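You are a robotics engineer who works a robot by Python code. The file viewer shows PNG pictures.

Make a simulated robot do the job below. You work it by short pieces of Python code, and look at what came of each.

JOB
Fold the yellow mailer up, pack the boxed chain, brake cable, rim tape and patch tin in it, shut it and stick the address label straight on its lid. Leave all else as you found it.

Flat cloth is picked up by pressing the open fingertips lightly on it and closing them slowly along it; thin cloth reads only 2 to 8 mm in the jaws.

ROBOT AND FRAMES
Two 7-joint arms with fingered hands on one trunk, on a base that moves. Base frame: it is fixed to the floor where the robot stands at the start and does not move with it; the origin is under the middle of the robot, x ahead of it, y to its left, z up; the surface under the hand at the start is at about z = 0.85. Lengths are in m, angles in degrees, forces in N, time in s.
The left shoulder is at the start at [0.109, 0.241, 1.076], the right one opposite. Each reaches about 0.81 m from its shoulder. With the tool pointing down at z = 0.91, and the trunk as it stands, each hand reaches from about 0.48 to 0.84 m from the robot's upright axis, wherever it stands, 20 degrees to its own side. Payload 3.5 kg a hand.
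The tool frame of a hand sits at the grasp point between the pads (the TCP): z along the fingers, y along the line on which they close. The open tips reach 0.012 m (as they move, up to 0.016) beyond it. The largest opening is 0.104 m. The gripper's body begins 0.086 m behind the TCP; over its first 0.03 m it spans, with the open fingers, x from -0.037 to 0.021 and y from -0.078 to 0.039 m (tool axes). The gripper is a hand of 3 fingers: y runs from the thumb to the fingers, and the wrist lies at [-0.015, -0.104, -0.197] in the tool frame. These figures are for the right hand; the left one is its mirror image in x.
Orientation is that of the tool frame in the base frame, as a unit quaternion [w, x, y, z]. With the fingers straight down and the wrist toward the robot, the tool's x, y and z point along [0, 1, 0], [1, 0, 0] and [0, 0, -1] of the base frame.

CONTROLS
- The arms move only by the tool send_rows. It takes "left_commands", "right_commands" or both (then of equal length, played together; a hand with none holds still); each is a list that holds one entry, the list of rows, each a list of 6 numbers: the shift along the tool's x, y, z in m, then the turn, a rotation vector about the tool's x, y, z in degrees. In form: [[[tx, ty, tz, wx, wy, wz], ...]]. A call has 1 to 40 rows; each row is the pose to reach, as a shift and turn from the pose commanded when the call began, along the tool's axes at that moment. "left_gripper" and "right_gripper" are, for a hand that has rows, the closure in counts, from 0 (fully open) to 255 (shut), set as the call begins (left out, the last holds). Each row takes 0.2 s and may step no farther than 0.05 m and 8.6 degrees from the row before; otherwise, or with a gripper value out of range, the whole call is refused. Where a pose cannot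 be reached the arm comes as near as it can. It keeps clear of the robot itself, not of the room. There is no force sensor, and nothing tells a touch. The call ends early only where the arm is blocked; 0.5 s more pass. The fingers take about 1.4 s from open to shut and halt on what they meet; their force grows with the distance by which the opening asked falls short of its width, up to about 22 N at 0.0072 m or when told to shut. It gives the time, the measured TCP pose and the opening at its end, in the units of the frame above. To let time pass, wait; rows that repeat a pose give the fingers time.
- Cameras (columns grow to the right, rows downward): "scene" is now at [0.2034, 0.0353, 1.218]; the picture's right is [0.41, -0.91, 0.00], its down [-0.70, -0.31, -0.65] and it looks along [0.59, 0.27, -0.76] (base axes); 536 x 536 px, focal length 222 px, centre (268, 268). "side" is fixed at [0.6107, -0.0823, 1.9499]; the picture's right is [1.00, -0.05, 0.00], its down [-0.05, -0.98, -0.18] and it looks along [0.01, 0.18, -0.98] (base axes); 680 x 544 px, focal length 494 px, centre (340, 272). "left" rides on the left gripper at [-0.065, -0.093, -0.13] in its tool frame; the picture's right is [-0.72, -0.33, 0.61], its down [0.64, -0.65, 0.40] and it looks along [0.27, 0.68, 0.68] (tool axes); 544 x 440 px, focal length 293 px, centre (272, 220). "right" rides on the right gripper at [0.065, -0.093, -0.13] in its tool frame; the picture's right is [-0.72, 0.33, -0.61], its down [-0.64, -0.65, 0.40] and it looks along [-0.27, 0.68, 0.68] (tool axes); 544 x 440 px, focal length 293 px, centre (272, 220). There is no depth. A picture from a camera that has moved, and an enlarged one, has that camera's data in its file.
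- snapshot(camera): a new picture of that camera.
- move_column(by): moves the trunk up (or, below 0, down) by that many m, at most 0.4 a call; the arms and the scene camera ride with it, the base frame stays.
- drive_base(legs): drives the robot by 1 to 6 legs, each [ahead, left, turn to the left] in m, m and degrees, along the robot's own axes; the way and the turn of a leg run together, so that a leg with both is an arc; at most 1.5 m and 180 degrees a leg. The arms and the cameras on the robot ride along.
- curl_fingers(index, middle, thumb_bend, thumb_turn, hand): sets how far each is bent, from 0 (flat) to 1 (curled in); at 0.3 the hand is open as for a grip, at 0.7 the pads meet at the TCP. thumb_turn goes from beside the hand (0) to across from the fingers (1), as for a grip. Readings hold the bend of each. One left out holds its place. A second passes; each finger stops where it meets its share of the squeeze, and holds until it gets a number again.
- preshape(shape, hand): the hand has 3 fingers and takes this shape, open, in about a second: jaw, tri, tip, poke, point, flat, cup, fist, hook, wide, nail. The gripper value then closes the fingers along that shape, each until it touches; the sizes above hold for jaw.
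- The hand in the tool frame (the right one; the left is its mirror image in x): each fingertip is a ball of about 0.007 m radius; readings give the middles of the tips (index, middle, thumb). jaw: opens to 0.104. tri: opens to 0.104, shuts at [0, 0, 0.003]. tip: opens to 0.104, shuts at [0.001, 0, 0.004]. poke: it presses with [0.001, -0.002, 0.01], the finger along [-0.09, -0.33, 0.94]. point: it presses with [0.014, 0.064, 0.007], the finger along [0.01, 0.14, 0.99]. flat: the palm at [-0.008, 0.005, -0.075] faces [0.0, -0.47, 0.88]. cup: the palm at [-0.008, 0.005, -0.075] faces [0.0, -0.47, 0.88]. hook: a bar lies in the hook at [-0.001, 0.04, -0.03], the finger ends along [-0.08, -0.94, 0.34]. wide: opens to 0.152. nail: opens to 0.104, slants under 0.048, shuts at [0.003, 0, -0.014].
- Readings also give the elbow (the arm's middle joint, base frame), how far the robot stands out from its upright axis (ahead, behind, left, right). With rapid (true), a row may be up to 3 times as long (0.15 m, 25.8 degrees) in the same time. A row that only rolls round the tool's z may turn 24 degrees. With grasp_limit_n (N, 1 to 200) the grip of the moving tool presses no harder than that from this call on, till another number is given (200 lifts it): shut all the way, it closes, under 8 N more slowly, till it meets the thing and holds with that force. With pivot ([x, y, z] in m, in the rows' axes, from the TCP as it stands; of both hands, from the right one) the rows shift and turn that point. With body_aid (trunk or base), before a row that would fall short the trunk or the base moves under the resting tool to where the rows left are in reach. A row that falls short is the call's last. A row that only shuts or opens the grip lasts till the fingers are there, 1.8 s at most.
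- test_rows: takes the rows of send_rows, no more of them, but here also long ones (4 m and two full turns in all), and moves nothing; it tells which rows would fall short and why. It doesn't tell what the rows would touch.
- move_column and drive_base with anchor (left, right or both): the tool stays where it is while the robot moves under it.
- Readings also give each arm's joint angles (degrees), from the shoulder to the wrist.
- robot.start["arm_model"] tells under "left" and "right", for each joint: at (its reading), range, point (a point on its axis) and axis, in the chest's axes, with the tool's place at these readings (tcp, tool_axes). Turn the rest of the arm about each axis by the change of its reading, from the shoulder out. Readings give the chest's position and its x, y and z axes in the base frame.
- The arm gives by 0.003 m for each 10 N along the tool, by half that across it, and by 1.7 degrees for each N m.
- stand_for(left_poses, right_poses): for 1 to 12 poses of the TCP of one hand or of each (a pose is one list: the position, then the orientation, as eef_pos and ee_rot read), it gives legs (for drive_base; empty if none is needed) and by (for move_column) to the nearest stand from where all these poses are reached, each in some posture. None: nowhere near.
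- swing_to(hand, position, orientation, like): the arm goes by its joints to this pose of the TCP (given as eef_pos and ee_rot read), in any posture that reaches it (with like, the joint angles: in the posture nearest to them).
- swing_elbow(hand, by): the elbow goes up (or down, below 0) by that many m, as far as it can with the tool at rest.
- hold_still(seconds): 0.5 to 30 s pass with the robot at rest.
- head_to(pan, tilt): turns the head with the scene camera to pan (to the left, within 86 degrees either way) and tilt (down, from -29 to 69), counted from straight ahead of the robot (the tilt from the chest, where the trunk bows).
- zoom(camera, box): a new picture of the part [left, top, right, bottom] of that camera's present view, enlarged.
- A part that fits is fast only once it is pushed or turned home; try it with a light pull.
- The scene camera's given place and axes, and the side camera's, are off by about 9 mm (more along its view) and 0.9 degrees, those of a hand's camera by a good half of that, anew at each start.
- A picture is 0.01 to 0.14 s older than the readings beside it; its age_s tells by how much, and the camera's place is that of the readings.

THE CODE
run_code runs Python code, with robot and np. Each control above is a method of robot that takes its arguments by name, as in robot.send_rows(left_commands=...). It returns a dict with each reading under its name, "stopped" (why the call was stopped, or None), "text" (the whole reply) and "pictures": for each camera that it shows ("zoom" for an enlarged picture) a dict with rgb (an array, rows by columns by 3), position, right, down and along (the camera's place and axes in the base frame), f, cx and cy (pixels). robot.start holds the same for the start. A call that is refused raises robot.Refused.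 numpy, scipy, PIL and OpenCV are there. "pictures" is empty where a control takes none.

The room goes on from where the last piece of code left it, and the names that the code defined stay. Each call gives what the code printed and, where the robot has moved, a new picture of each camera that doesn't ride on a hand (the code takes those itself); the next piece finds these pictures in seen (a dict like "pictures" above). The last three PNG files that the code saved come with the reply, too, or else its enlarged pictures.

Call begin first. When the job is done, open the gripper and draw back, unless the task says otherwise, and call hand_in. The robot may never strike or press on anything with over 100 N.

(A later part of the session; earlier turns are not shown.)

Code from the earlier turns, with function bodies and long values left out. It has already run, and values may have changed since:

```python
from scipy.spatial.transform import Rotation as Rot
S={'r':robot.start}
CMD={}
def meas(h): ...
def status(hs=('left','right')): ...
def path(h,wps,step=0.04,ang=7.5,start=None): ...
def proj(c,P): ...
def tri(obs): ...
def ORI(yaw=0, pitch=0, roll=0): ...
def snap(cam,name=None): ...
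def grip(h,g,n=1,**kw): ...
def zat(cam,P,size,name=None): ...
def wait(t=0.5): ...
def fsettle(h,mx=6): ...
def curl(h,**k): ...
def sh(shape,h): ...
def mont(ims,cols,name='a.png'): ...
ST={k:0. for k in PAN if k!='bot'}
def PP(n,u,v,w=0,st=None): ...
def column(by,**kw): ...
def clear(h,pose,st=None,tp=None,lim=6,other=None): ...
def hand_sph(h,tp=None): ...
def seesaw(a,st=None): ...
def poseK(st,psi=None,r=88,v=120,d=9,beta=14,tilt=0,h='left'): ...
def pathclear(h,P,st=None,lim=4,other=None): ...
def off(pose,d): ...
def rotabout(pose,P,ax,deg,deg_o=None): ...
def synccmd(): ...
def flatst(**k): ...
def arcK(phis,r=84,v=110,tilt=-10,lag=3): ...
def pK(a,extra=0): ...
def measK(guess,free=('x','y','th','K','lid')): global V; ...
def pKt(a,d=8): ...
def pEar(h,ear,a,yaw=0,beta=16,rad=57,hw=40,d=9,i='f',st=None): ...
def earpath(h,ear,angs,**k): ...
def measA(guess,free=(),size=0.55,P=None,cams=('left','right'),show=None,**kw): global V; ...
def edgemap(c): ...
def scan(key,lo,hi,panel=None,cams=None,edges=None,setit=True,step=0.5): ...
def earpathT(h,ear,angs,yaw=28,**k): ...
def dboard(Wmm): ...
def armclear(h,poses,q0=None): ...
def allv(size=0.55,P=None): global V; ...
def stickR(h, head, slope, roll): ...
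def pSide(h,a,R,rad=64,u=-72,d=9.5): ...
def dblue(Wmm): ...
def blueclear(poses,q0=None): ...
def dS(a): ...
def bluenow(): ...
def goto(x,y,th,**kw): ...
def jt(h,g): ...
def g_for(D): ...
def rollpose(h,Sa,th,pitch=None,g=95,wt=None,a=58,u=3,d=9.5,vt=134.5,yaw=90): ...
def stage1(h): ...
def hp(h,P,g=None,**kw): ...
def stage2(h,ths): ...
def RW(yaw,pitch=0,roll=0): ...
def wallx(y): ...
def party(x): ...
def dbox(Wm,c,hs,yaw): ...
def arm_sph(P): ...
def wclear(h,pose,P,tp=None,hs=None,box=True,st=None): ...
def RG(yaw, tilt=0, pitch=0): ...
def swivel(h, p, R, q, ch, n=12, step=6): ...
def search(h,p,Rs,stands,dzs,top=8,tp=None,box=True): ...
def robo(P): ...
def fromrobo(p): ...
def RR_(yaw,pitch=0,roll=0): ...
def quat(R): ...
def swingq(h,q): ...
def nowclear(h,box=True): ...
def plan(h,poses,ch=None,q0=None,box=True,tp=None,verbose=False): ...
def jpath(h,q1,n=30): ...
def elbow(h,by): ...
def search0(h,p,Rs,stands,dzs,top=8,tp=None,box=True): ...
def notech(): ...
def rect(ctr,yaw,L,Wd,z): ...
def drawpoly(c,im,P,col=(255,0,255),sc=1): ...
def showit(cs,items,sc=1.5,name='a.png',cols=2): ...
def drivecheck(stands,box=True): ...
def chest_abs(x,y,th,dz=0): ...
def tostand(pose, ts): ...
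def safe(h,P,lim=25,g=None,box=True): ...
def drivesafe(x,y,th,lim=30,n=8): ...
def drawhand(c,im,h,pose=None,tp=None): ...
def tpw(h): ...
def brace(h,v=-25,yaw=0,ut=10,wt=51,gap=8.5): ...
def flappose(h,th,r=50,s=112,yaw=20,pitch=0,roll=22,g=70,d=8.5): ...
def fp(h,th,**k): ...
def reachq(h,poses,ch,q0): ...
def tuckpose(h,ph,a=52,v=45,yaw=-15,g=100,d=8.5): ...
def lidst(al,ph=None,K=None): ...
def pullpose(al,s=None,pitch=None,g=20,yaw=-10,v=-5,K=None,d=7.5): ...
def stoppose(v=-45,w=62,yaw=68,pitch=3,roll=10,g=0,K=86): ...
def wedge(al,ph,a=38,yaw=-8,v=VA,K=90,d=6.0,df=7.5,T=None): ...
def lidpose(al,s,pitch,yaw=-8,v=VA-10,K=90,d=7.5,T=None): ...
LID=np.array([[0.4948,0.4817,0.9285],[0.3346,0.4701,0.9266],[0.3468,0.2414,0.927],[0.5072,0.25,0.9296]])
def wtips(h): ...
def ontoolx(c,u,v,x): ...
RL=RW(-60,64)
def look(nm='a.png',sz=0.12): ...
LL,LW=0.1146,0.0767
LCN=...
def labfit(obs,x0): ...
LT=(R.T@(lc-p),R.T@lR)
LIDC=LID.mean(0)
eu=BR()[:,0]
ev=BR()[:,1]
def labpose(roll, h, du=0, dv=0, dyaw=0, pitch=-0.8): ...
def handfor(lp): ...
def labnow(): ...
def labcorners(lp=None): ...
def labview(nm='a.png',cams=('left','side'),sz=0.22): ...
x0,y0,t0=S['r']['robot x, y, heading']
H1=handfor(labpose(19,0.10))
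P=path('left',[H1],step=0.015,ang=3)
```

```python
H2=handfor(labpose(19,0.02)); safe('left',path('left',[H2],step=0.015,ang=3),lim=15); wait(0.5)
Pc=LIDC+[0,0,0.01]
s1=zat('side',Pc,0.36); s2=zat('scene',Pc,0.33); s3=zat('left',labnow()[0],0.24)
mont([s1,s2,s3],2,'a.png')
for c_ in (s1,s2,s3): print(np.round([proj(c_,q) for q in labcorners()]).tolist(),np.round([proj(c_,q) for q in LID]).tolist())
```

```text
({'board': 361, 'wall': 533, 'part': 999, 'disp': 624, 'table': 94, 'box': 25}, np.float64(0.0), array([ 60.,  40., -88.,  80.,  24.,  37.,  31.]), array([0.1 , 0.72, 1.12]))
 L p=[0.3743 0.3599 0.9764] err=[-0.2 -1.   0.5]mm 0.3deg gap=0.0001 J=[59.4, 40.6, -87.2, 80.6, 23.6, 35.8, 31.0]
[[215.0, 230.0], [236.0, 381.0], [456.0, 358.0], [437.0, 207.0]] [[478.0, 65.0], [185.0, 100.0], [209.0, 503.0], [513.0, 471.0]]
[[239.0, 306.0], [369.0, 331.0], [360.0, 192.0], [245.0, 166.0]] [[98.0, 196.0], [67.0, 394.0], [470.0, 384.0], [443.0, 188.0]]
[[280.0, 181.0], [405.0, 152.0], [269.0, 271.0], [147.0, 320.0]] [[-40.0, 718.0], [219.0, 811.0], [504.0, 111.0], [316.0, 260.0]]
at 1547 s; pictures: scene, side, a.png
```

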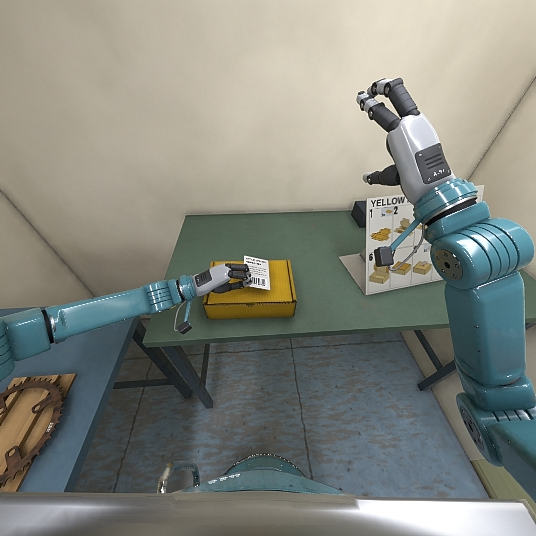

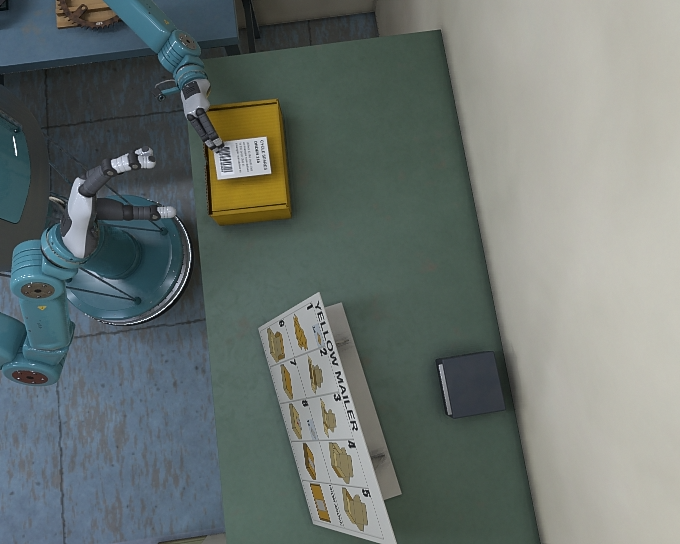

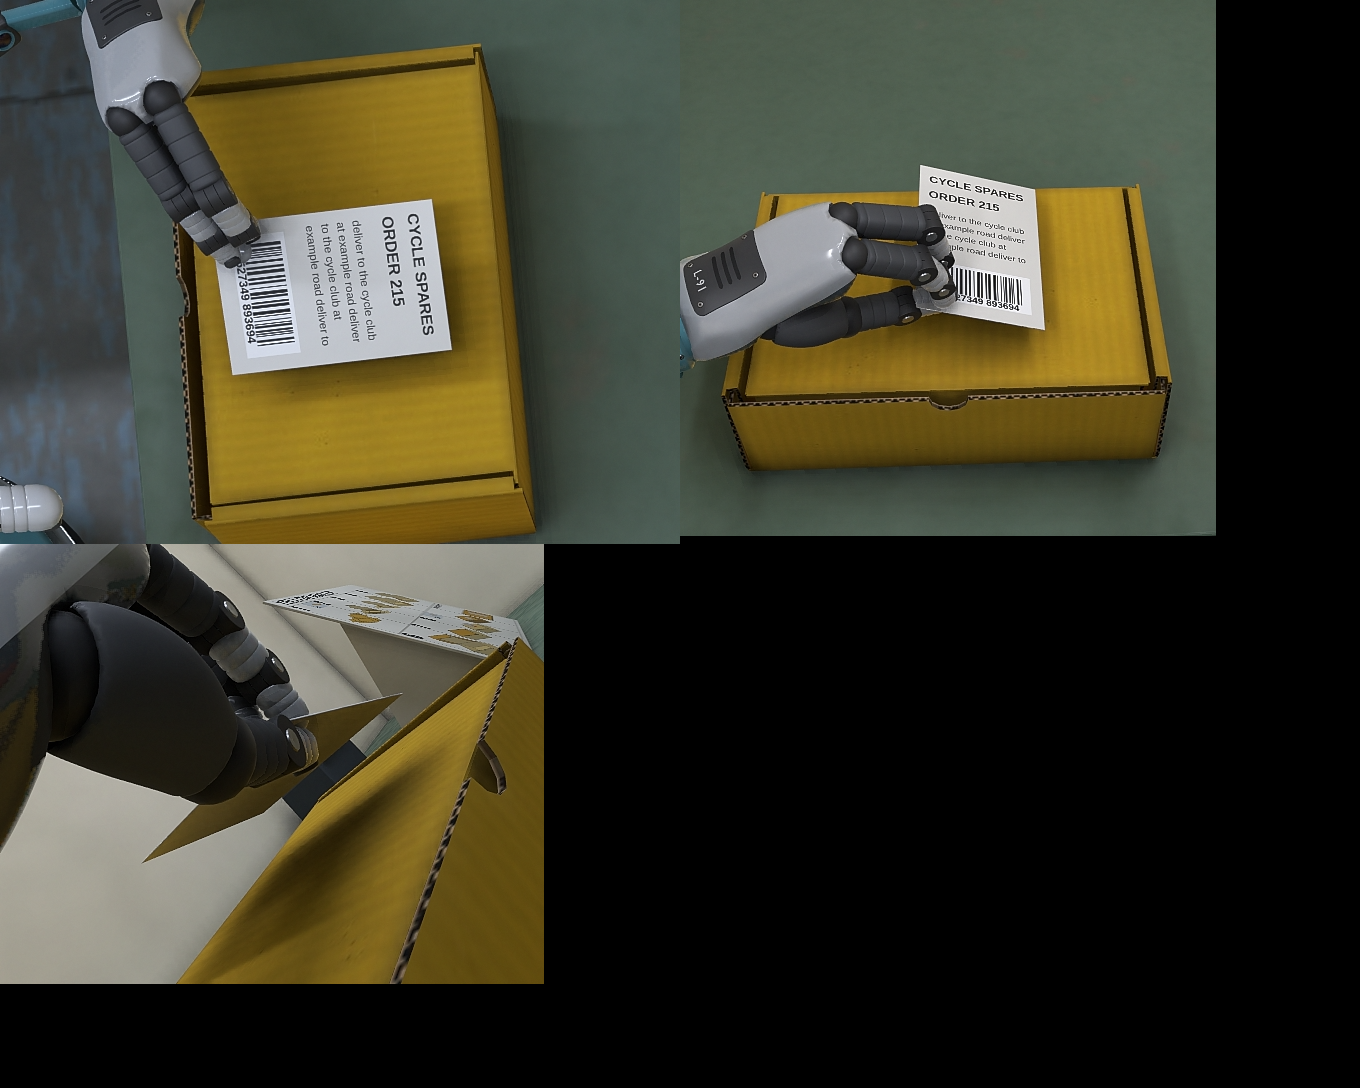

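```python
lc,lR=labfit([(s1,'nr',(232,374)),(s1,'fr',(451,350)),(s1,'fl',(431,199)),(s2,'nr',(364.5,329)),(s2,'fr',(354,189)),(s2,'fl',(240,165)),(s3,'nr',(402,149)),(s3,'fr',(264,269)),(s3,'fl',(141,319))],[0.42,0.34,0.96,3,0,19])
lc2,lR2=labfit([(s1,'nr',(232,374)),(s1,'fr',(451,350)),(s1,'fl',(431,199)),(s2,'nr',(364.5,329)),(s2,'fr',(354,189)),(s2,'fl',(240,165))],[0.42,0.34,0.96,3,0,19])
print('wanted',labpose(19,0.02)[0])
print(tri([(s1,478,64),(s2,98,195)]),tri([(s1,210,504),(s2,470,385),(s3,503,110)]),tri([(s1,512,471),(s2,442,187),(s3,318,258)]))
print(labcorners((lc,lR)))
p,R=meas('left'); LT=(R.T@(lc-p),R.T@lR)
HR=(np.array([0.40,0.17,1.10]),ORI(0,0,25))
P=path('right',[(np.array([0.42,0.12,1.22]),ORI(15,45,15)),HR],step=0.035,ang=6); print(plan('right',P,verbose=True))
```

```text
label ctr [0.4199 0.3421 0.9638] yaw,pitch(nose down+),roll [ 3.5 -1.  18.5] res mm [ 0.1  0.4  0.3  0.1  0.5 -0.1  0.1  0.9  0.6  0.7 -0.4  0.  -0.4 -0.4 -0.5 -0.1 -0.6  0.1]
label ctr [0.4199 0.3421 0.9645] yaw,pitch(nose down+),roll [ 3.6 -0.7 18.3] res mm [-0.3  0.1  0.1 -0.1  0.4 -0.3  0.2  0.2  0.6  0.3 -0.5 -0.2]
wanted [0.4219 0.3397 0.9604]
(array([0.495 , 0.4818, 0.9292]), [array([ 0.1, -0.2]), array([-0.,  0.])]) (array([0.347 , 0.2411, 0.9269]), [array([-0.8, -0.5]), array([ 0.4, -1.4]), array([1.4, 0.7])]) (array([0.5066, 0.2499, 0.9304]), [array([-0.4,  0. ]), array([1. , 1.2]), array([-1.8,  0.6])])
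[[0.3603 0.3749 0.975 ]
 [0.3652 0.3023 0.9506]
 [0.4796 0.3094 0.9526]
 [0.4747 0.3819 0.977 ]]
[0.381 0.151 1.305] {'board': 258, 'wall': 538, 'part': 592, 'disp': 587, 'table': 256, 'box': 313} [ 33.  24. -11. 133.  16. -39.   8.] [ 0.06 -0.05  1.03] 0.0
[0.386 0.146 1.293] {'board': 251, 'wall': 528, 'part': 593, 'disp': 579, 'table': 254, 'box': 311} [ 33.  23. -10. 133.  18. -44.  10.] [ 0.06 -0.05  1.03] 0.0
[0.392 0.142 1.28 ] {'board': 245, 'wall': 518, 'part': 593, 'disp': 572, 'table': 253, 'box': 301} [ 34.  23.  -9. 132.  20. -48.  12.] [ 0.06 -0.05  1.03] 0.0
[0.398 0.138 1.268] {'board': 239, 'wall': 508, 'part': 592, 'disp': 566, 'table': 252, 'box': 292} [ 35.  23.  -8. 131.  22. -53.  15.] [ 0.06 -0.05  1.03] 0.0
[0.403 0.133 1.256] {'board': 234, 'wall': 498, 'part': 591, 'disp': 559, 'table': 250, 'box': 284} [ 36.  23.  -7. 130.  25. -57.  17.] [ 0.07 -0.05  1.04] 0.0
[0.409 0.129 1.244] {'board': 228, 'wall': 488, 'part': 590, 'disp': 553, 'table': 249, 'box': 276} [ 37.  23.  -7. 128.  27. -61.  19.] [ 0.07 -0.05  1.04] 0.0
[0.414 0.124 1.232] {'board': 210, 'wall': 479, 'part': 589, 'disp': 536, 'table': 248, 'box': 269} [ 38.  23.  -6. 125.  30. -64.  21.] [ 0.08 -0.05  1.05] 0.0
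[0.42 0.12 1.22] {'board': 191, 'wall': 470, 'part': 587, 'disp': 516, 'table': 247, 'box': 262} [ 40.  24.  -5. 122.  33. -68.  23.] [ 0.08 -0.05  1.05] 0.0
[0.418 0.126 1.205] {'board': 180, 'wall': 469, 'part': 589, 'disp': 506, 'table': 245, 'box': 250} [ 41.  23.  -7. 122.  33. -73.  25.] [ 0.09 -0.05  1.05] 0.0
[0.415 0.132 1.19 ] {'board': 170, 'wall': 468, 'part': 592, 'disp': 497, 'table': 243, 'box': 237} [ 42.  23.  -8. 120.  34. -77.  27.] [ 0.09 -0.04  1.06] 0.0
[0.412 0.139 1.175] {'board': 163, 'wall': 468, 'part': 595, 'disp': 488, 'table': 242, 'box': 225} [ 43.  22.  -9. 119.  34. -81.  29.] [ 0.1  -0.04  1.06] 0.0
[0.41  0.145 1.16 ] {'board': 159, 'wall': 468, 'part': 598, 'disp': 481, 'table': 240, 'box': 213} [ 45.  21. -10. 117.  35. -85.  31.] [ 0.1  -0.04  1.06] 0.0
[0.408 0.151 1.145] {'board': 156, 'wall': 467, 'part': 602, 'disp': 475, 'table': 238, 'box': 202} [ 46.  20. -12. 114.  36. -88.  32.] [ 0.11 -0.03  1.07] 0.0
[0.405 0.158 1.13 ] {'board': 154, 'wall': 467, 'part': 607, 'disp': 470, 'table': 236, 'box': 190} [ 47.  20. -13. 111.  37. -92.  34.] [ 0.11 -0.03  1.07] 0.0
[0.402 0.164 1.115] {'board': 153, 'wall': 467, 'part': 612, 'disp': 464, 'table': 235, 'box': 179} [ 48.  18. -14. 108.  38. -94.  35.] [ 0.12 -0.02  1.07] 0.0
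[0.4  0.17 1.1 ] {'board': 151, 'wall': 468, 'part': 618, 'disp': 460, 'table': 233, 'box': 167} [ 49.  17. -15. 105.  39. -97.  36.] [ 0.12 -0.01  1.07] 0.0
({'board': 151, 'wall': 467, 'part': 587, 'disp': 460, 'table': 233, 'box': 167}, np.float64(0.0), array([ 49.,  17., -15., 105.,  39., -97.,  36.]), array([ 0.12, -0.01,  1.07]))
at 1547 s; pictures: none, as the robot has not moved
```

```python
hp('right',P[:8]); elbow('right',0.05)
P=path('right',[HR],step=0.035,ang=6); safe('right',P,lim=60)
sh('tip','right'); fsettle('right')
print(S['r']['right_fingertips'],S['r']['right_finger_gap']); status()
```

```text
R p=[0.4201 0.1195 1.2194] err=[ 0.1 -0.5 -0.6]mm 0.1deg gap=0.0982 J=[39.5, 23.6, -5.4, 122.7, 32.5, -67.7, 23.1]
None [0.0692, -0.1188, 1.0948] [43.5, 40.5, -18.6, 122.8, 32.9, -57.5, 40.6]
({'board': 151, 'wall': 467, 'part': 519, 'disp': 460, 'table': 266, 'box': 167}, np.float64(0.0), array([ 55.,  31., -30., 105.,  51., -85.,  47.]), array([ 0.12, -0.07,  1.11]))
 R p=[0.4014 0.1693 1.0998] err=[ 1.4 -0.7 -0.2]mm 0.3deg gap=0.0982 J=[54.6, 30.8, -29.6, 104.6, 50.3, -85.7, 46.6]
[[-0.0004, 0.0545, 0.0033], [-0.009, -0.0041, -0.0467], [-0.0002, -0.0589, 0.0024]] 0.0944
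 L p=[0.3744 0.3599 0.9767] err=[-0.1 -1.   0.8]mm 0.4deg gap=0.0001 J=[59.1, 40.4, -87.0, 80.1, 23.7, 36.4, 30.9]
 R p=[0.4011 0.1694 1.0999] err=[ 1.1 -0.6 -0.1]mm 0.3deg gap=0.0944 J=[54.6, 30.9, -29.6, 104.7, 50.2, -85.6, 46.7]
at 1554 s; pictures: scene, side
```

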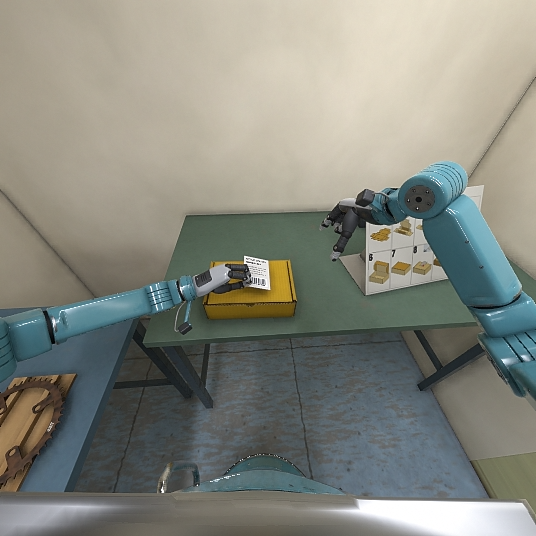

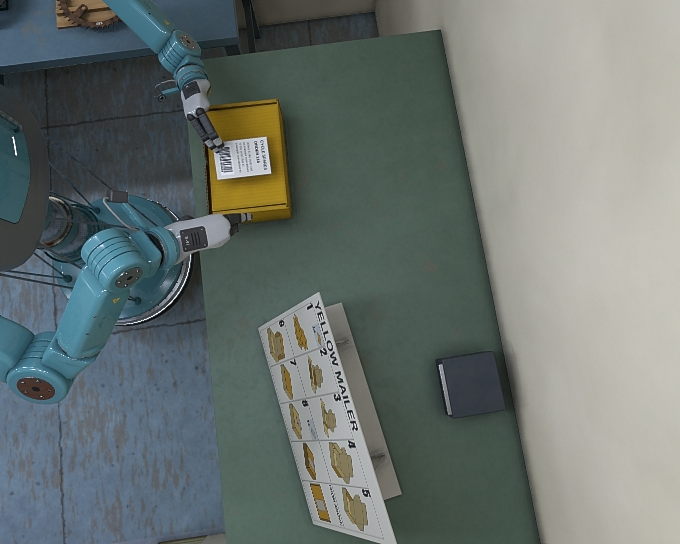

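```python
grip('right',80,n=4); fsettle('right'); tR=np.array(S['r']['right_fingertips']); print(tR)
LID=np.array([[0.495,0.4818,0.9292],[0.3346,0.4701,0.9266],[0.347,0.2411,0.9269],[0.5068,0.2499,0.930]]); LIDC=LID.mean(0)
def lidz(P): return LIDC[2]+(np.array(P)-LIDC)@eu*0.0178
def pinpose(h,d=0.008,dv=0):
    # two tips on a line parallel to the label's right edge; h = ball-centre height over the lid
    tR=np.array(S['r']['right_fingertips']); R=ORI(0,0,25); w=R@(tR[0]-tR[2]); want=eu+[0,0,0.0178]
    Rc=Rot.align_vectors([want/np.linalg.norm(want)],[w/np.linalg.norm(w)])[0].as_matrix(); R=Rc@R
    C=LIDC+ev*(-0.019-LW/2+d+dv)+[0,0,h]
    return (C-R@((tR[0]+tR[2])/2),R)
PH=pinpose(0.05,dv=-0.025)
P=path('right',[PH],step=0.025,ang=5); safe('right',P,lim=25)
def handgap():
    out=[]
    for h in ('left','right'):
        n_,Ps,r_=hand_sph(h); p,R=CMD[h]; out.append((n_,Ps@R.T+p,r_))
    D=np.linalg.norm(out[0][1][:,None]-out[1][1][None],axis=2)-out[0][2][:,None]-out[1][2][None]; i,j=np.unravel_index(D.argmin(),D.shape); return round(D.min()*1000),out[0][0][i],out[1][0][j]
print(handgap())
a=snap('right'); b=zat('side',LIDC,0.36); c=zat('scene',LIDC,0.33); mont([b,c,a],2,'a.png')
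```

```text
[[ 0.0001  0.0428  0.0034]
 [-0.009  -0.0041 -0.0467]
 [ 0.0014 -0.043   0.0018]]
({'board': 173, 'wall': 446, 'part': 568, 'disp': 480, 'table': 180, 'box': 37}, np.float64(0.0), array([ 48.,  16., -42.,  91.,  31., -68.,  50.]), array([0.12, 0.01, 1.06]))
 R p=[0.4254 0.2843 0.9794] err=[ 0.3 -0.4 -0.8]mm 0.2deg gap=0.0722 J=[48.3, 16.0, -42.7, 90.8, 30.8, -67.8, 50.0]
(59, 'idx2', 'th3')
at 1560 s; pictures: scene, side, a.png
```

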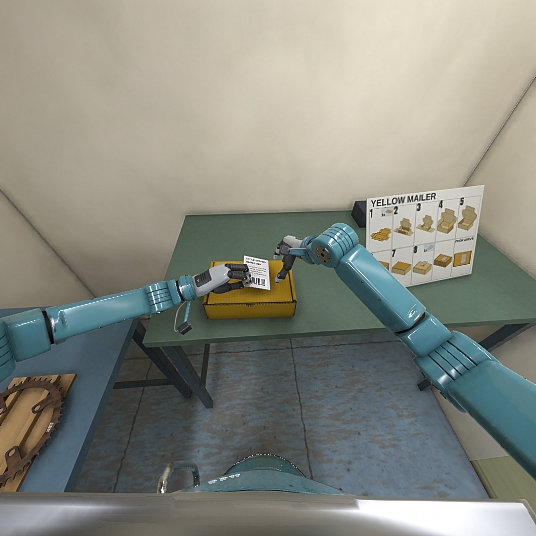

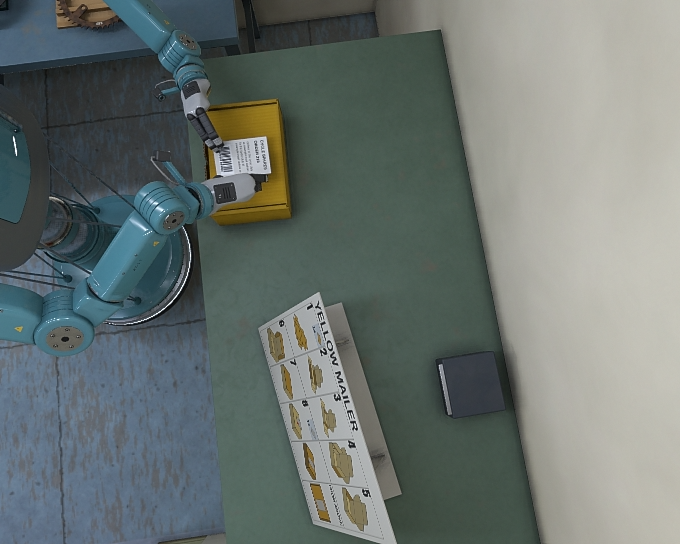

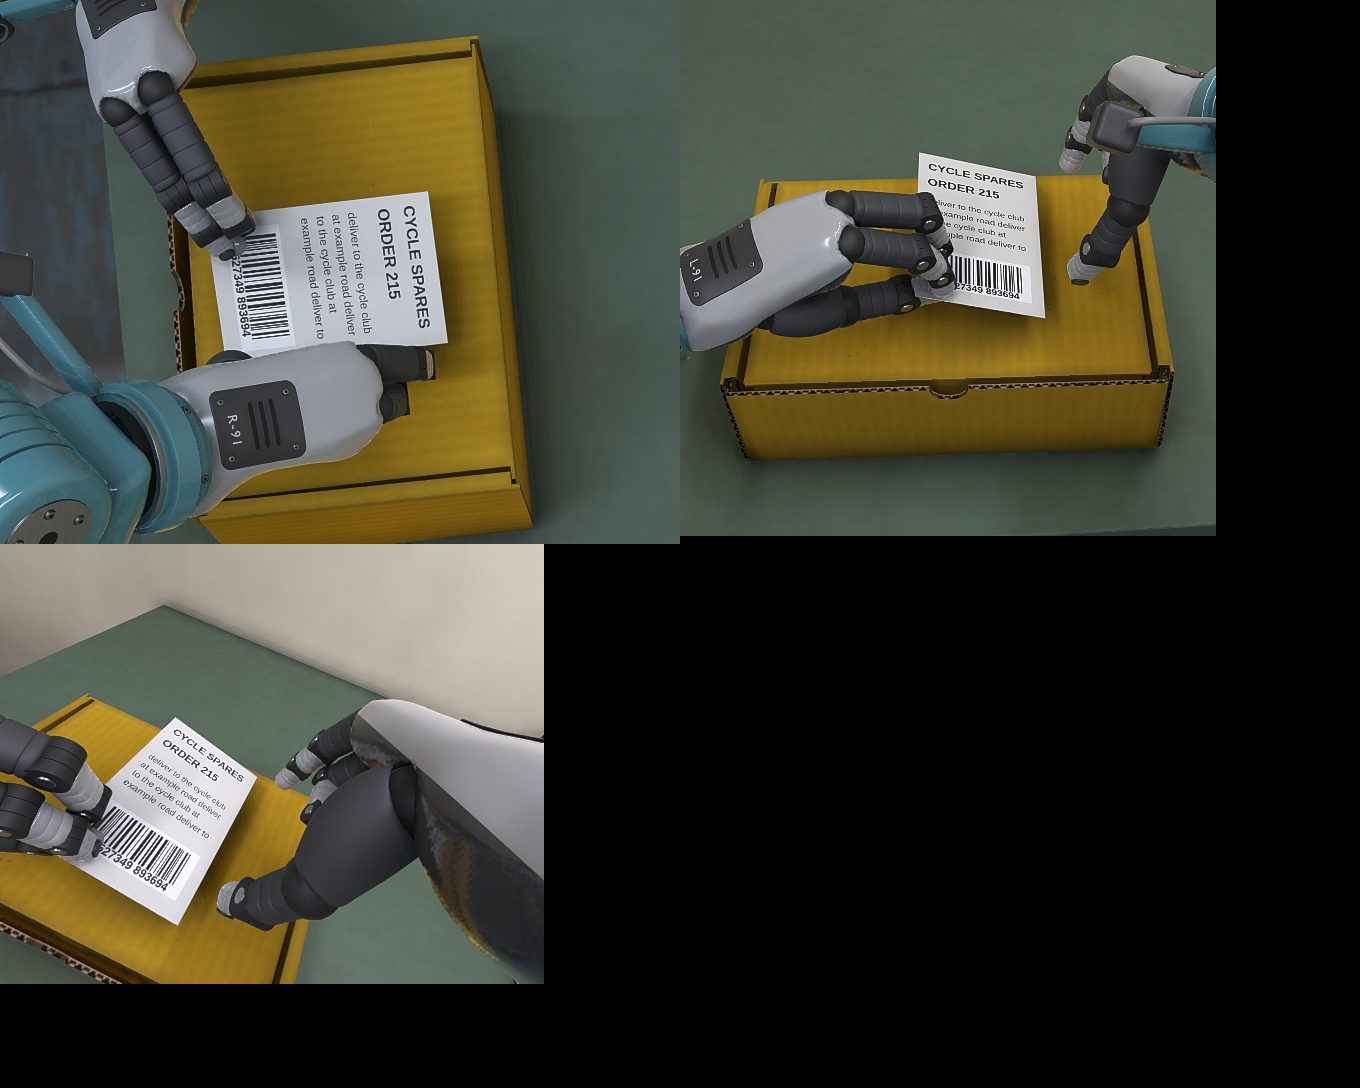

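```python
ST['lid']=91.0; ST['z']=850.5
print([np.round(PP('lid',u,0,1.5),4) for u in (162,320)])
for roll in (19,21,23): print(roll,clear('left',handfor(labpose(roll,0,dyaw=-0.1,pitch=-1.0)),lim=20))
H3=handfor(labpose(21,0.004,dyaw=-0.1,pitch=-1.0)); hp('left',path('left',[H3],step=0.004,ang=1)); wait(0.5); status()
Pc=LIDC+[0,0,0.01]
s1=zat('side',Pc,0.3); s2=zat('scene',Pc,0.28); s3=zat('left',labnow()[0],0.24); s4=zat('right',labnow()[0],0.24)
mont([s1,s2,s3,s4],2,'a.png')
for c_ in (s1,s2,s3,s4): print(np.round([proj(c_,q) for q in labcorners()]).tolist())
```

```text
[array([0.5024, 0.3654, 0.928 ]), array([0.3447, 0.3565, 0.9252])]
19 {'idx3-lid': 16.4, 'th1-lid': 17.6, 'th2-lid': 11.6, 'th3-lid': 7.0, 'flange-SL': 18.6, 'flange-spL': 18.1}
21 {'idx3-lid': 18.3, 'th2-lid': 14.3, 'th3-lid': 9.1}
23 {'th2-lid': 17.0, 'th3-lid': 11.1}
 L p=[0.3757 0.3564 0.9599] err=[-0.9 -0.6  0. ]mm 0.4deg gap=0.0001 J=[59.7, 38.8, -88.5, 77.8, 22.1, 35.8, 31.3]
 L p=[0.3757 0.3565 0.9601] err=[-0.9 -0.5  0.2]mm 0.5deg gap=0.0001 J=[59.8, 38.8, -88.5, 77.9, 22.1, 35.8, 31.3]
 R p=[0.4253 0.2843 0.9798] err=[ 0.2 -0.4 -0.4]mm 0.2deg gap=0.0722 J=[48.2, 16.0, -42.7, 90.9, 30.9, -67.8, 50.0]
[[197.0, 238.0], [224.0, 416.0], [482.0, 387.0], [459.0, 209.0]]
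[[240.0, 332.0], [389.0, 362.0], [378.0, 196.0], [246.0, 164.0]]
[[283.0, 186.0], [405.0, 158.0], [267.0, 277.0], [147.0, 326.0]]
[[85.0, 287.0], [274.0, 400.0], [387.0, 181.0], [271.0, 92.0]]
at 1562 s; pictures: scene, side, a.png
```

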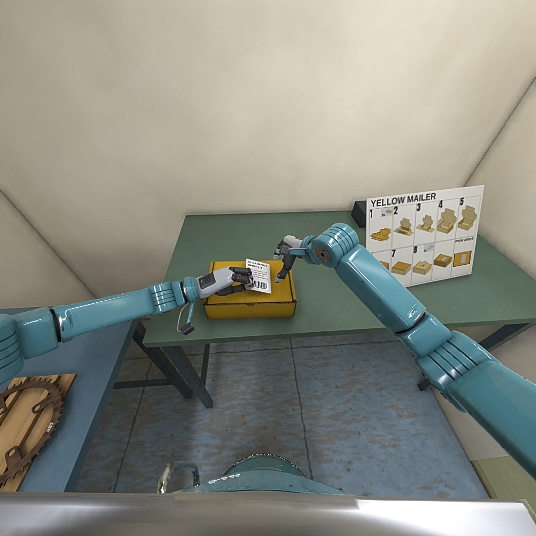

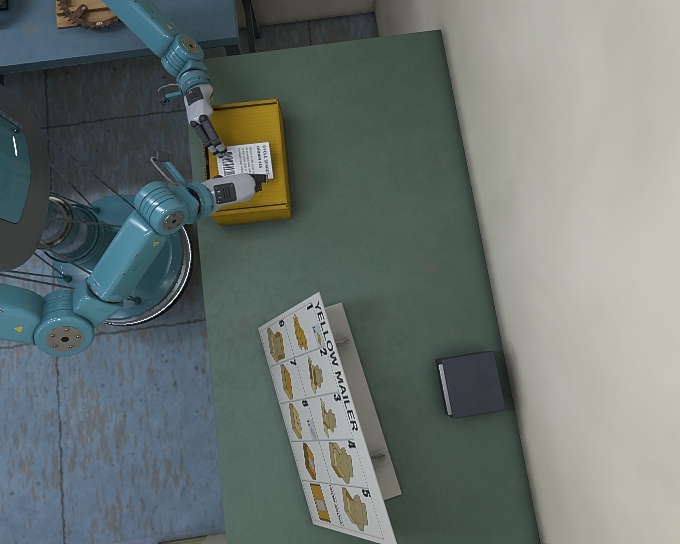

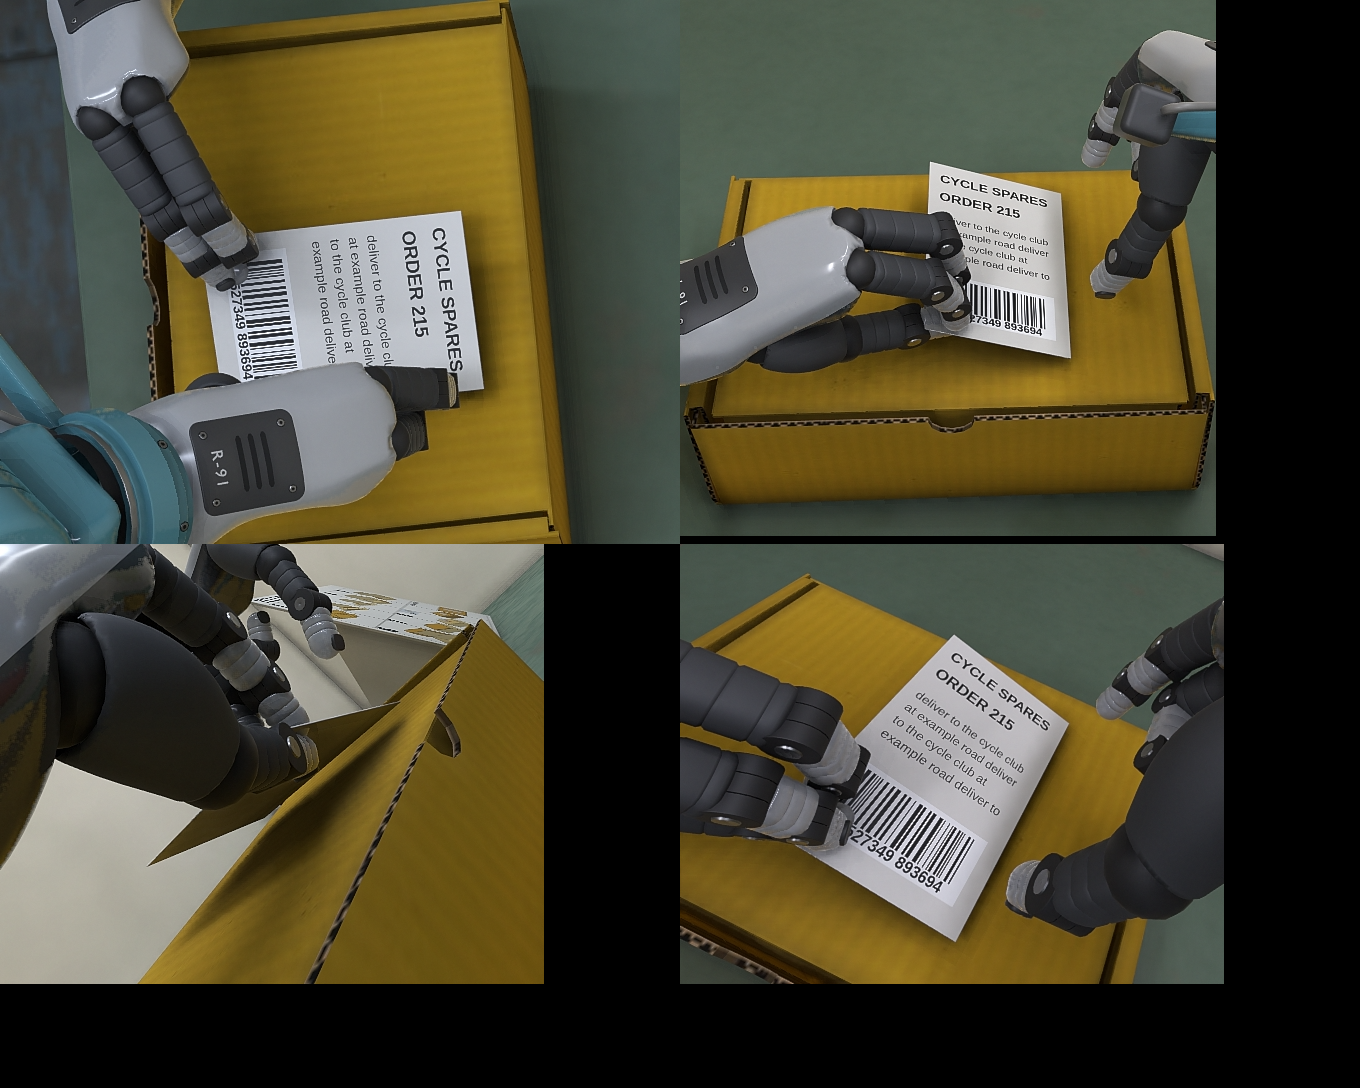

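```python
obs=[(s1,'fr',(483,389)),(s1,'fl',(461,211)),(s2,'nr',(391,358)),(s2,'fr',(380,193)),(s2,'fl',(250,162)),(s4,'nr',(275,397)),(s4,'fr',(389,179)),(s4,'fl',(273,90)),(s3,'fr',(270,273)),(s3,'fl',(149,321))]
lc,lR=labfit(obs,[0.42,0.34,0.95,3,0,21])
C=labcorners((lc,lR)); print(np.round(np.c_[(C-LIDC)@eu,(C-LIDC)@ev,[q[2]-lidz(q) for q in C]]*1000,1))
print(np.round([proj(s2,q) for q in LID]).tolist(),np.round([proj(s4,q) for q in LID]).tolist())
```

```text
label ctr [0.4218 0.3378 0.9483] yaw,pitch(nose down+),roll [ 3.  -0.6 20.7] res mm [-0.2  0.2 -0.2 -0.3 -0.1  0.1  0.5  0.7 -0.5 -0.5  0.3  0.9  0.3  0.8  1.   0.1 -1.5  0.3 -1.1  0.9]
[[-57.7  13.2  34.1]
 [-57.6 -58.6   7. ]
 [ 57.  -59.    6.1]
 [ 56.9  12.7  33.3]]
[[70.0, 179.0], [34.0, 414.0], [509.0, 401.0], [477.0, 171.0]] [[142.0, 39.0], [-184.0, 256.0], [389.0, 550.0], [489.0, 200.0]]
at 1562 s; pictures: none, as the robot has not moved
```

```python
E=(C[1]+C[2])/2
H4=rotabout(CMD['left'],E,eu,-1.5); H4=rotabout(H4,E,ev,-0.4); H4=(H4[0]+ev*0.0012+[0,0,-0.0062],H4[1])
p,R=meas('left'); LT=(R.T@(lc-p),R.T@lR)
hp('left',path('left',[H4],step=0.0015,ang=0.5)); wait(0.5)
PH=pinpose(0.022,d=0.006); P=path('right',[pinpose(0.04,d=0.006),PH],step=0.01,ang=3); print(clear('right',PH,other=CMD['left'],lim=40)); hp('right',P); wait(0.5); status()
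def four(sz=0.24):
    global s1,s2,s3,s4
    Pc=LIDC-ev*0.019+[0,0,0.01]
    s1=zat('side',Pc,0.3); s2=zat('scene',Pc,sz); s3=zat('left',Pc,sz); s4=zat('right',Pc,sz)
    mont([s1,s2,s3,s4],2,'a.png')
def tiploc(h):
    T=wtips(h); return np.round(np.c_[(T-LIDC)@eu,(T-LIDC)@ev,[q[2]-lidz(q) for q in T]]*1000,1).tolist()
four(); print(tiploc('left'),tiploc('right'))
C=labcorners(); print(np.round(np.c_[(C-LIDC)@eu,(C-LIDC)@ev,[q[2]-lidz(q) for q in C]]*1000,1))
```

```text
L p=[0.3754 0.3589 0.9537] err=[-0.9  0.1  1.8]mm 0.3deg gap=0.0001 J=[58.4, 37.9, -88.1, 75.4, 22.2, 38.4, 30.8]
{'idx2-K': 38.9, 'idx3-K': 36.6, 'idx2-lid': 26.6, 'idx3-lid': 12.7, 'mid1-lid': 31.9, 'mid2-lid': 32.4, 'mid3-lid': 36.9, 'th2-lid': 28.8, 'th3-lid': 12.6, 'th2-tuck': 37.2, 'th3-tuck': 33.0, 'th2-other': 37.9, 'th3-other': 35.4}
 R p=[0.4251 0.3083 0.9521] err=[ 1.3  0.6 -0.1]mm 0.2deg gap=0.0722 J=[46.6, 12.5, -44.6, 86.6, 27.0, -64.0, 50.7]
 L p=[0.3754 0.3589 0.9536] err=[-0.9  0.1  1.7]mm 0.3deg gap=0.0001 J=[58.4, 37.9, -88.1, 75.4, 22.2, 38.3, 30.8]
 R p=[0.425  0.3082 0.9522] err=[ 1.2  0.5 -0. ]mm 0.1deg gap=0.0722 J=[46.6, 12.6, -44.6, 86.6, 27.0, -64.0, 50.7]
[[-50.2, -0.1, 25.3], [-39.2, 9.7, 30.6], [-44.4, 3.4, 15.9]] [[44.1, -50.9, 22.0], [-4.3, -80.6, 62.4], [-41.7, -50.8, 22.0]]
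[[-57.8  15.6  27.3]
 [-57.8 -56.7   1.6]
 [ 56.8 -57.1   0.8]
 [ 56.8  15.1  26.5]]
at 1566 s; pictures: scene, side, a.png
```

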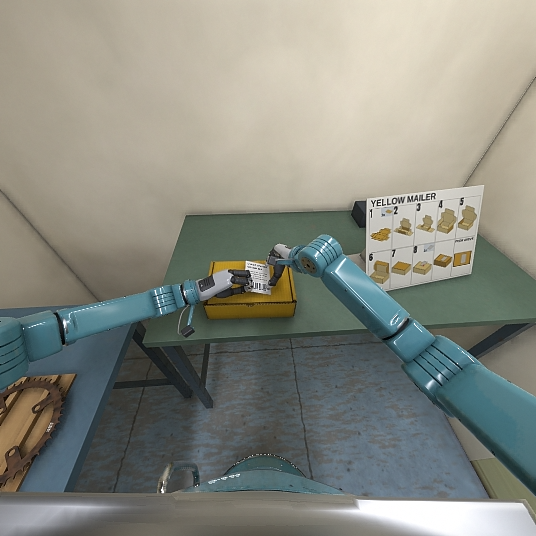

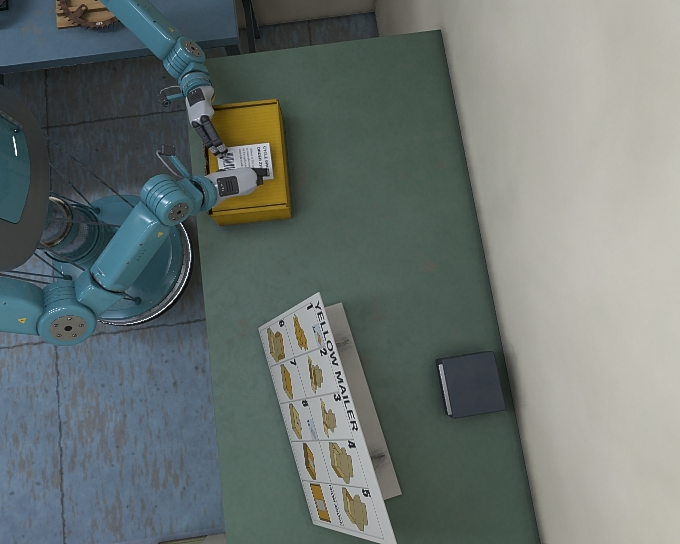

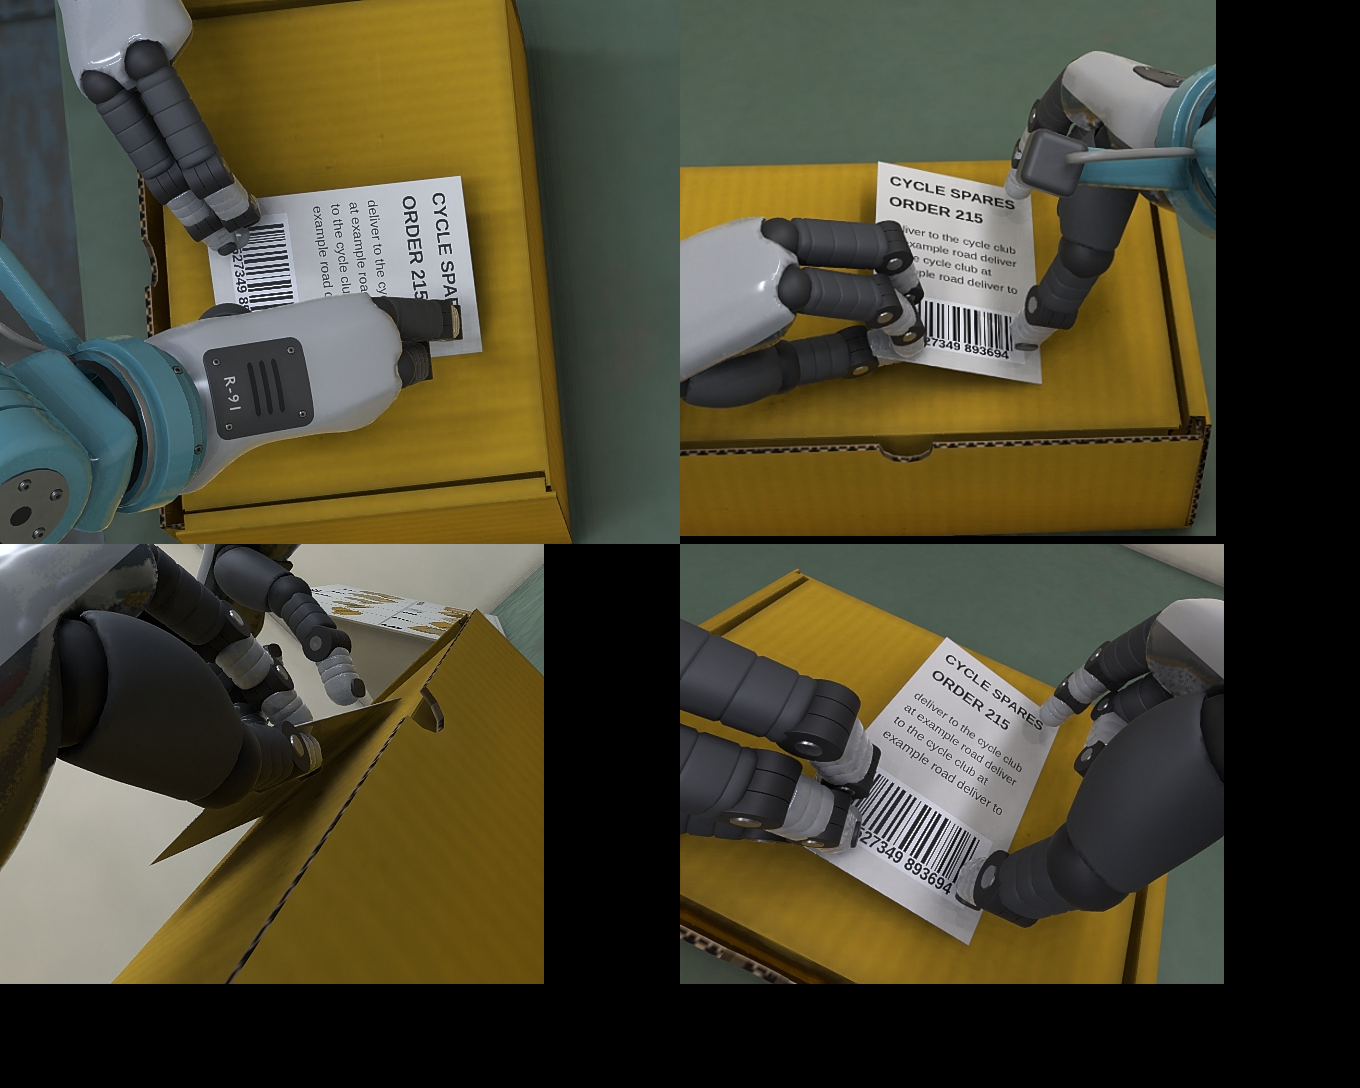

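```python
hp('left',path('left',[(CMD['left'][0]+[0,0,-0.001],CMD['left'][1])],step=0.001),quiet=True)
hp('right',path('right',[pinpose(0.012,d=0.006)],step=0.003),quiet=True); print(tiploc('right'))
hp('right',path('right',[pinpose(0.0085,d=0.006)],step=0.001),quiet=True); wait(0.5); status()
four(0.2); print(tiploc('left'),tiploc('right')); print(S['r']['right_fingertips'],S['r']['left_fingertips'])
```

```text
[[42.8, -50.4, 12.4], [-5.5, -80.1, 53.0], [-43.0, -50.4, 12.5]]
 L p=[0.3756 0.3574 0.951 ] err=[-0.7 -1.4  0.1]mm 0.3deg gap=0.0001 J=[58.3, 37.8, -88.0, 75.2, 22.2, 38.4, 30.8]
 R p=[0.424  0.3084 0.9422] err=[0.2 0.7 3.5]mm 0.4deg gap=0.0723 J=[46.1, 12.4, -44.7, 85.3, 27.0, -62.6, 50.2]
[[-50.1, -1.6, 22.7], [-39.1, 8.2, 28.0], [-44.3, 1.9, 13.3]] [[43.1, -50.7, 11.7], [-5.1, -80.5, 52.4], [-43.2, -50.6, 11.2]]
[[0.0001, 0.0428, 0.0034], [-0.009, -0.0041, -0.0467], [0.001, -0.0435, 0.0027]] [[-0.0048, -0.0008, -0.0004], [0.0094, -0.0008, -0.0071], [0.0006, -0.0099, 0.004]]
at 1569 s; pictures: scene, side, a.png
```

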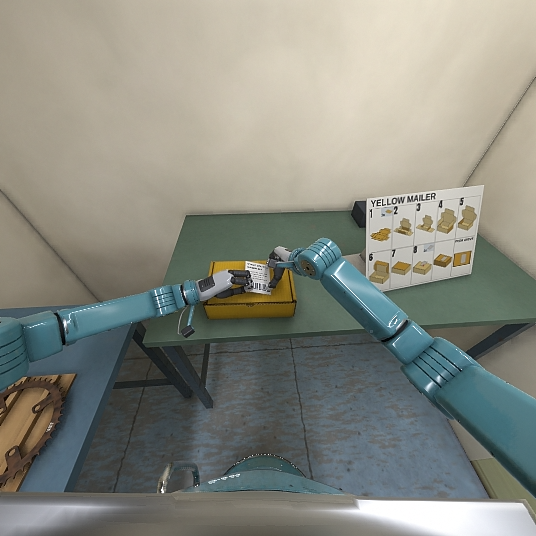

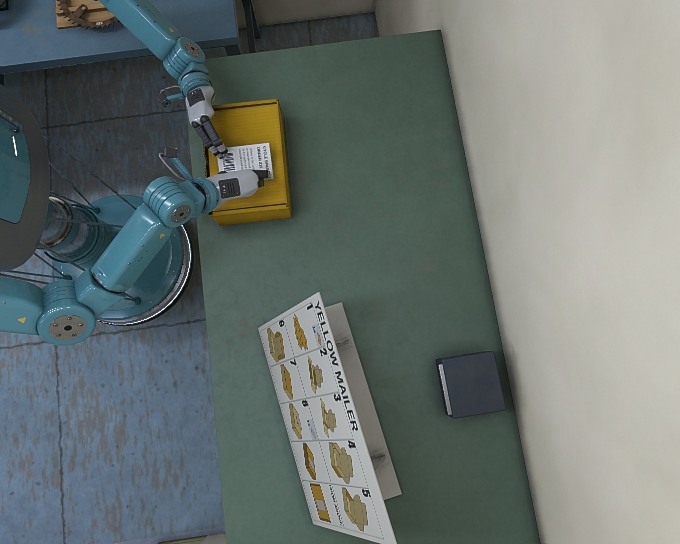

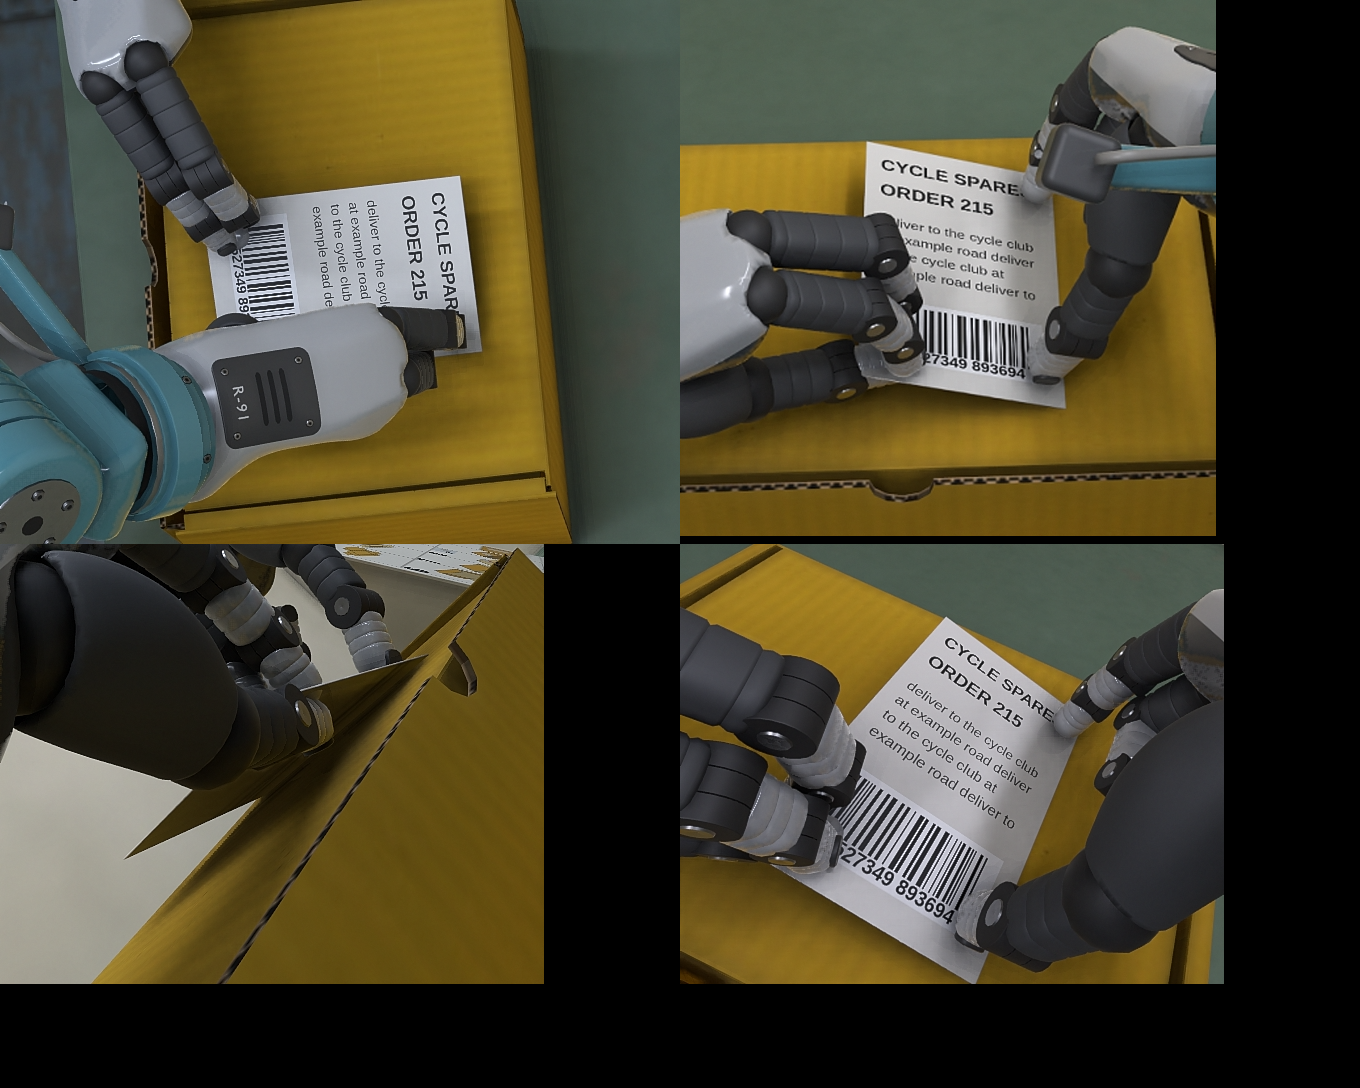

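```python
hp('right',path('right',[pinpose(0.0096,d=0.006)],step=0.001),quiet=True)
curl('left',index=0.62,middle=0.62); status()
four(0.2); print(tiploc('left'),tiploc('right'))
```

```text
left [0.64, 0.63, 0.73, 1.0] [[-0.0038, 0.0164, 0.0027], [0.0103, 0.0189, 0.0026], [0.0008, -0.0038, 0.0016]]
 L p=[0.3753 0.3578 0.9507] err=[-1.  -1.  -0.2]mm 0.3deg gap=0.0064 J=[58.3, 37.8, -88.1, 75.3, 22.2, 38.4, 30.7]
 R p=[0.4251 0.3071 0.9424] err=[ 1.  -0.6  2.1]mm 0.3deg gap=0.0643 J=[46.2, 12.4, -44.6, 85.1, 27.3, -62.8, 50.1]
[[-46.8, -12.9, 34.9], [-33.5, -9.5, 38.6], [-44.7, 0.8, 19.4]] [[40.1, -52.5, 11.5], [-3.4, -83.7, 58.8], [-37.8, -52.5, 11.2]]
at 1574 s; pictures: scene, side, a.png
```

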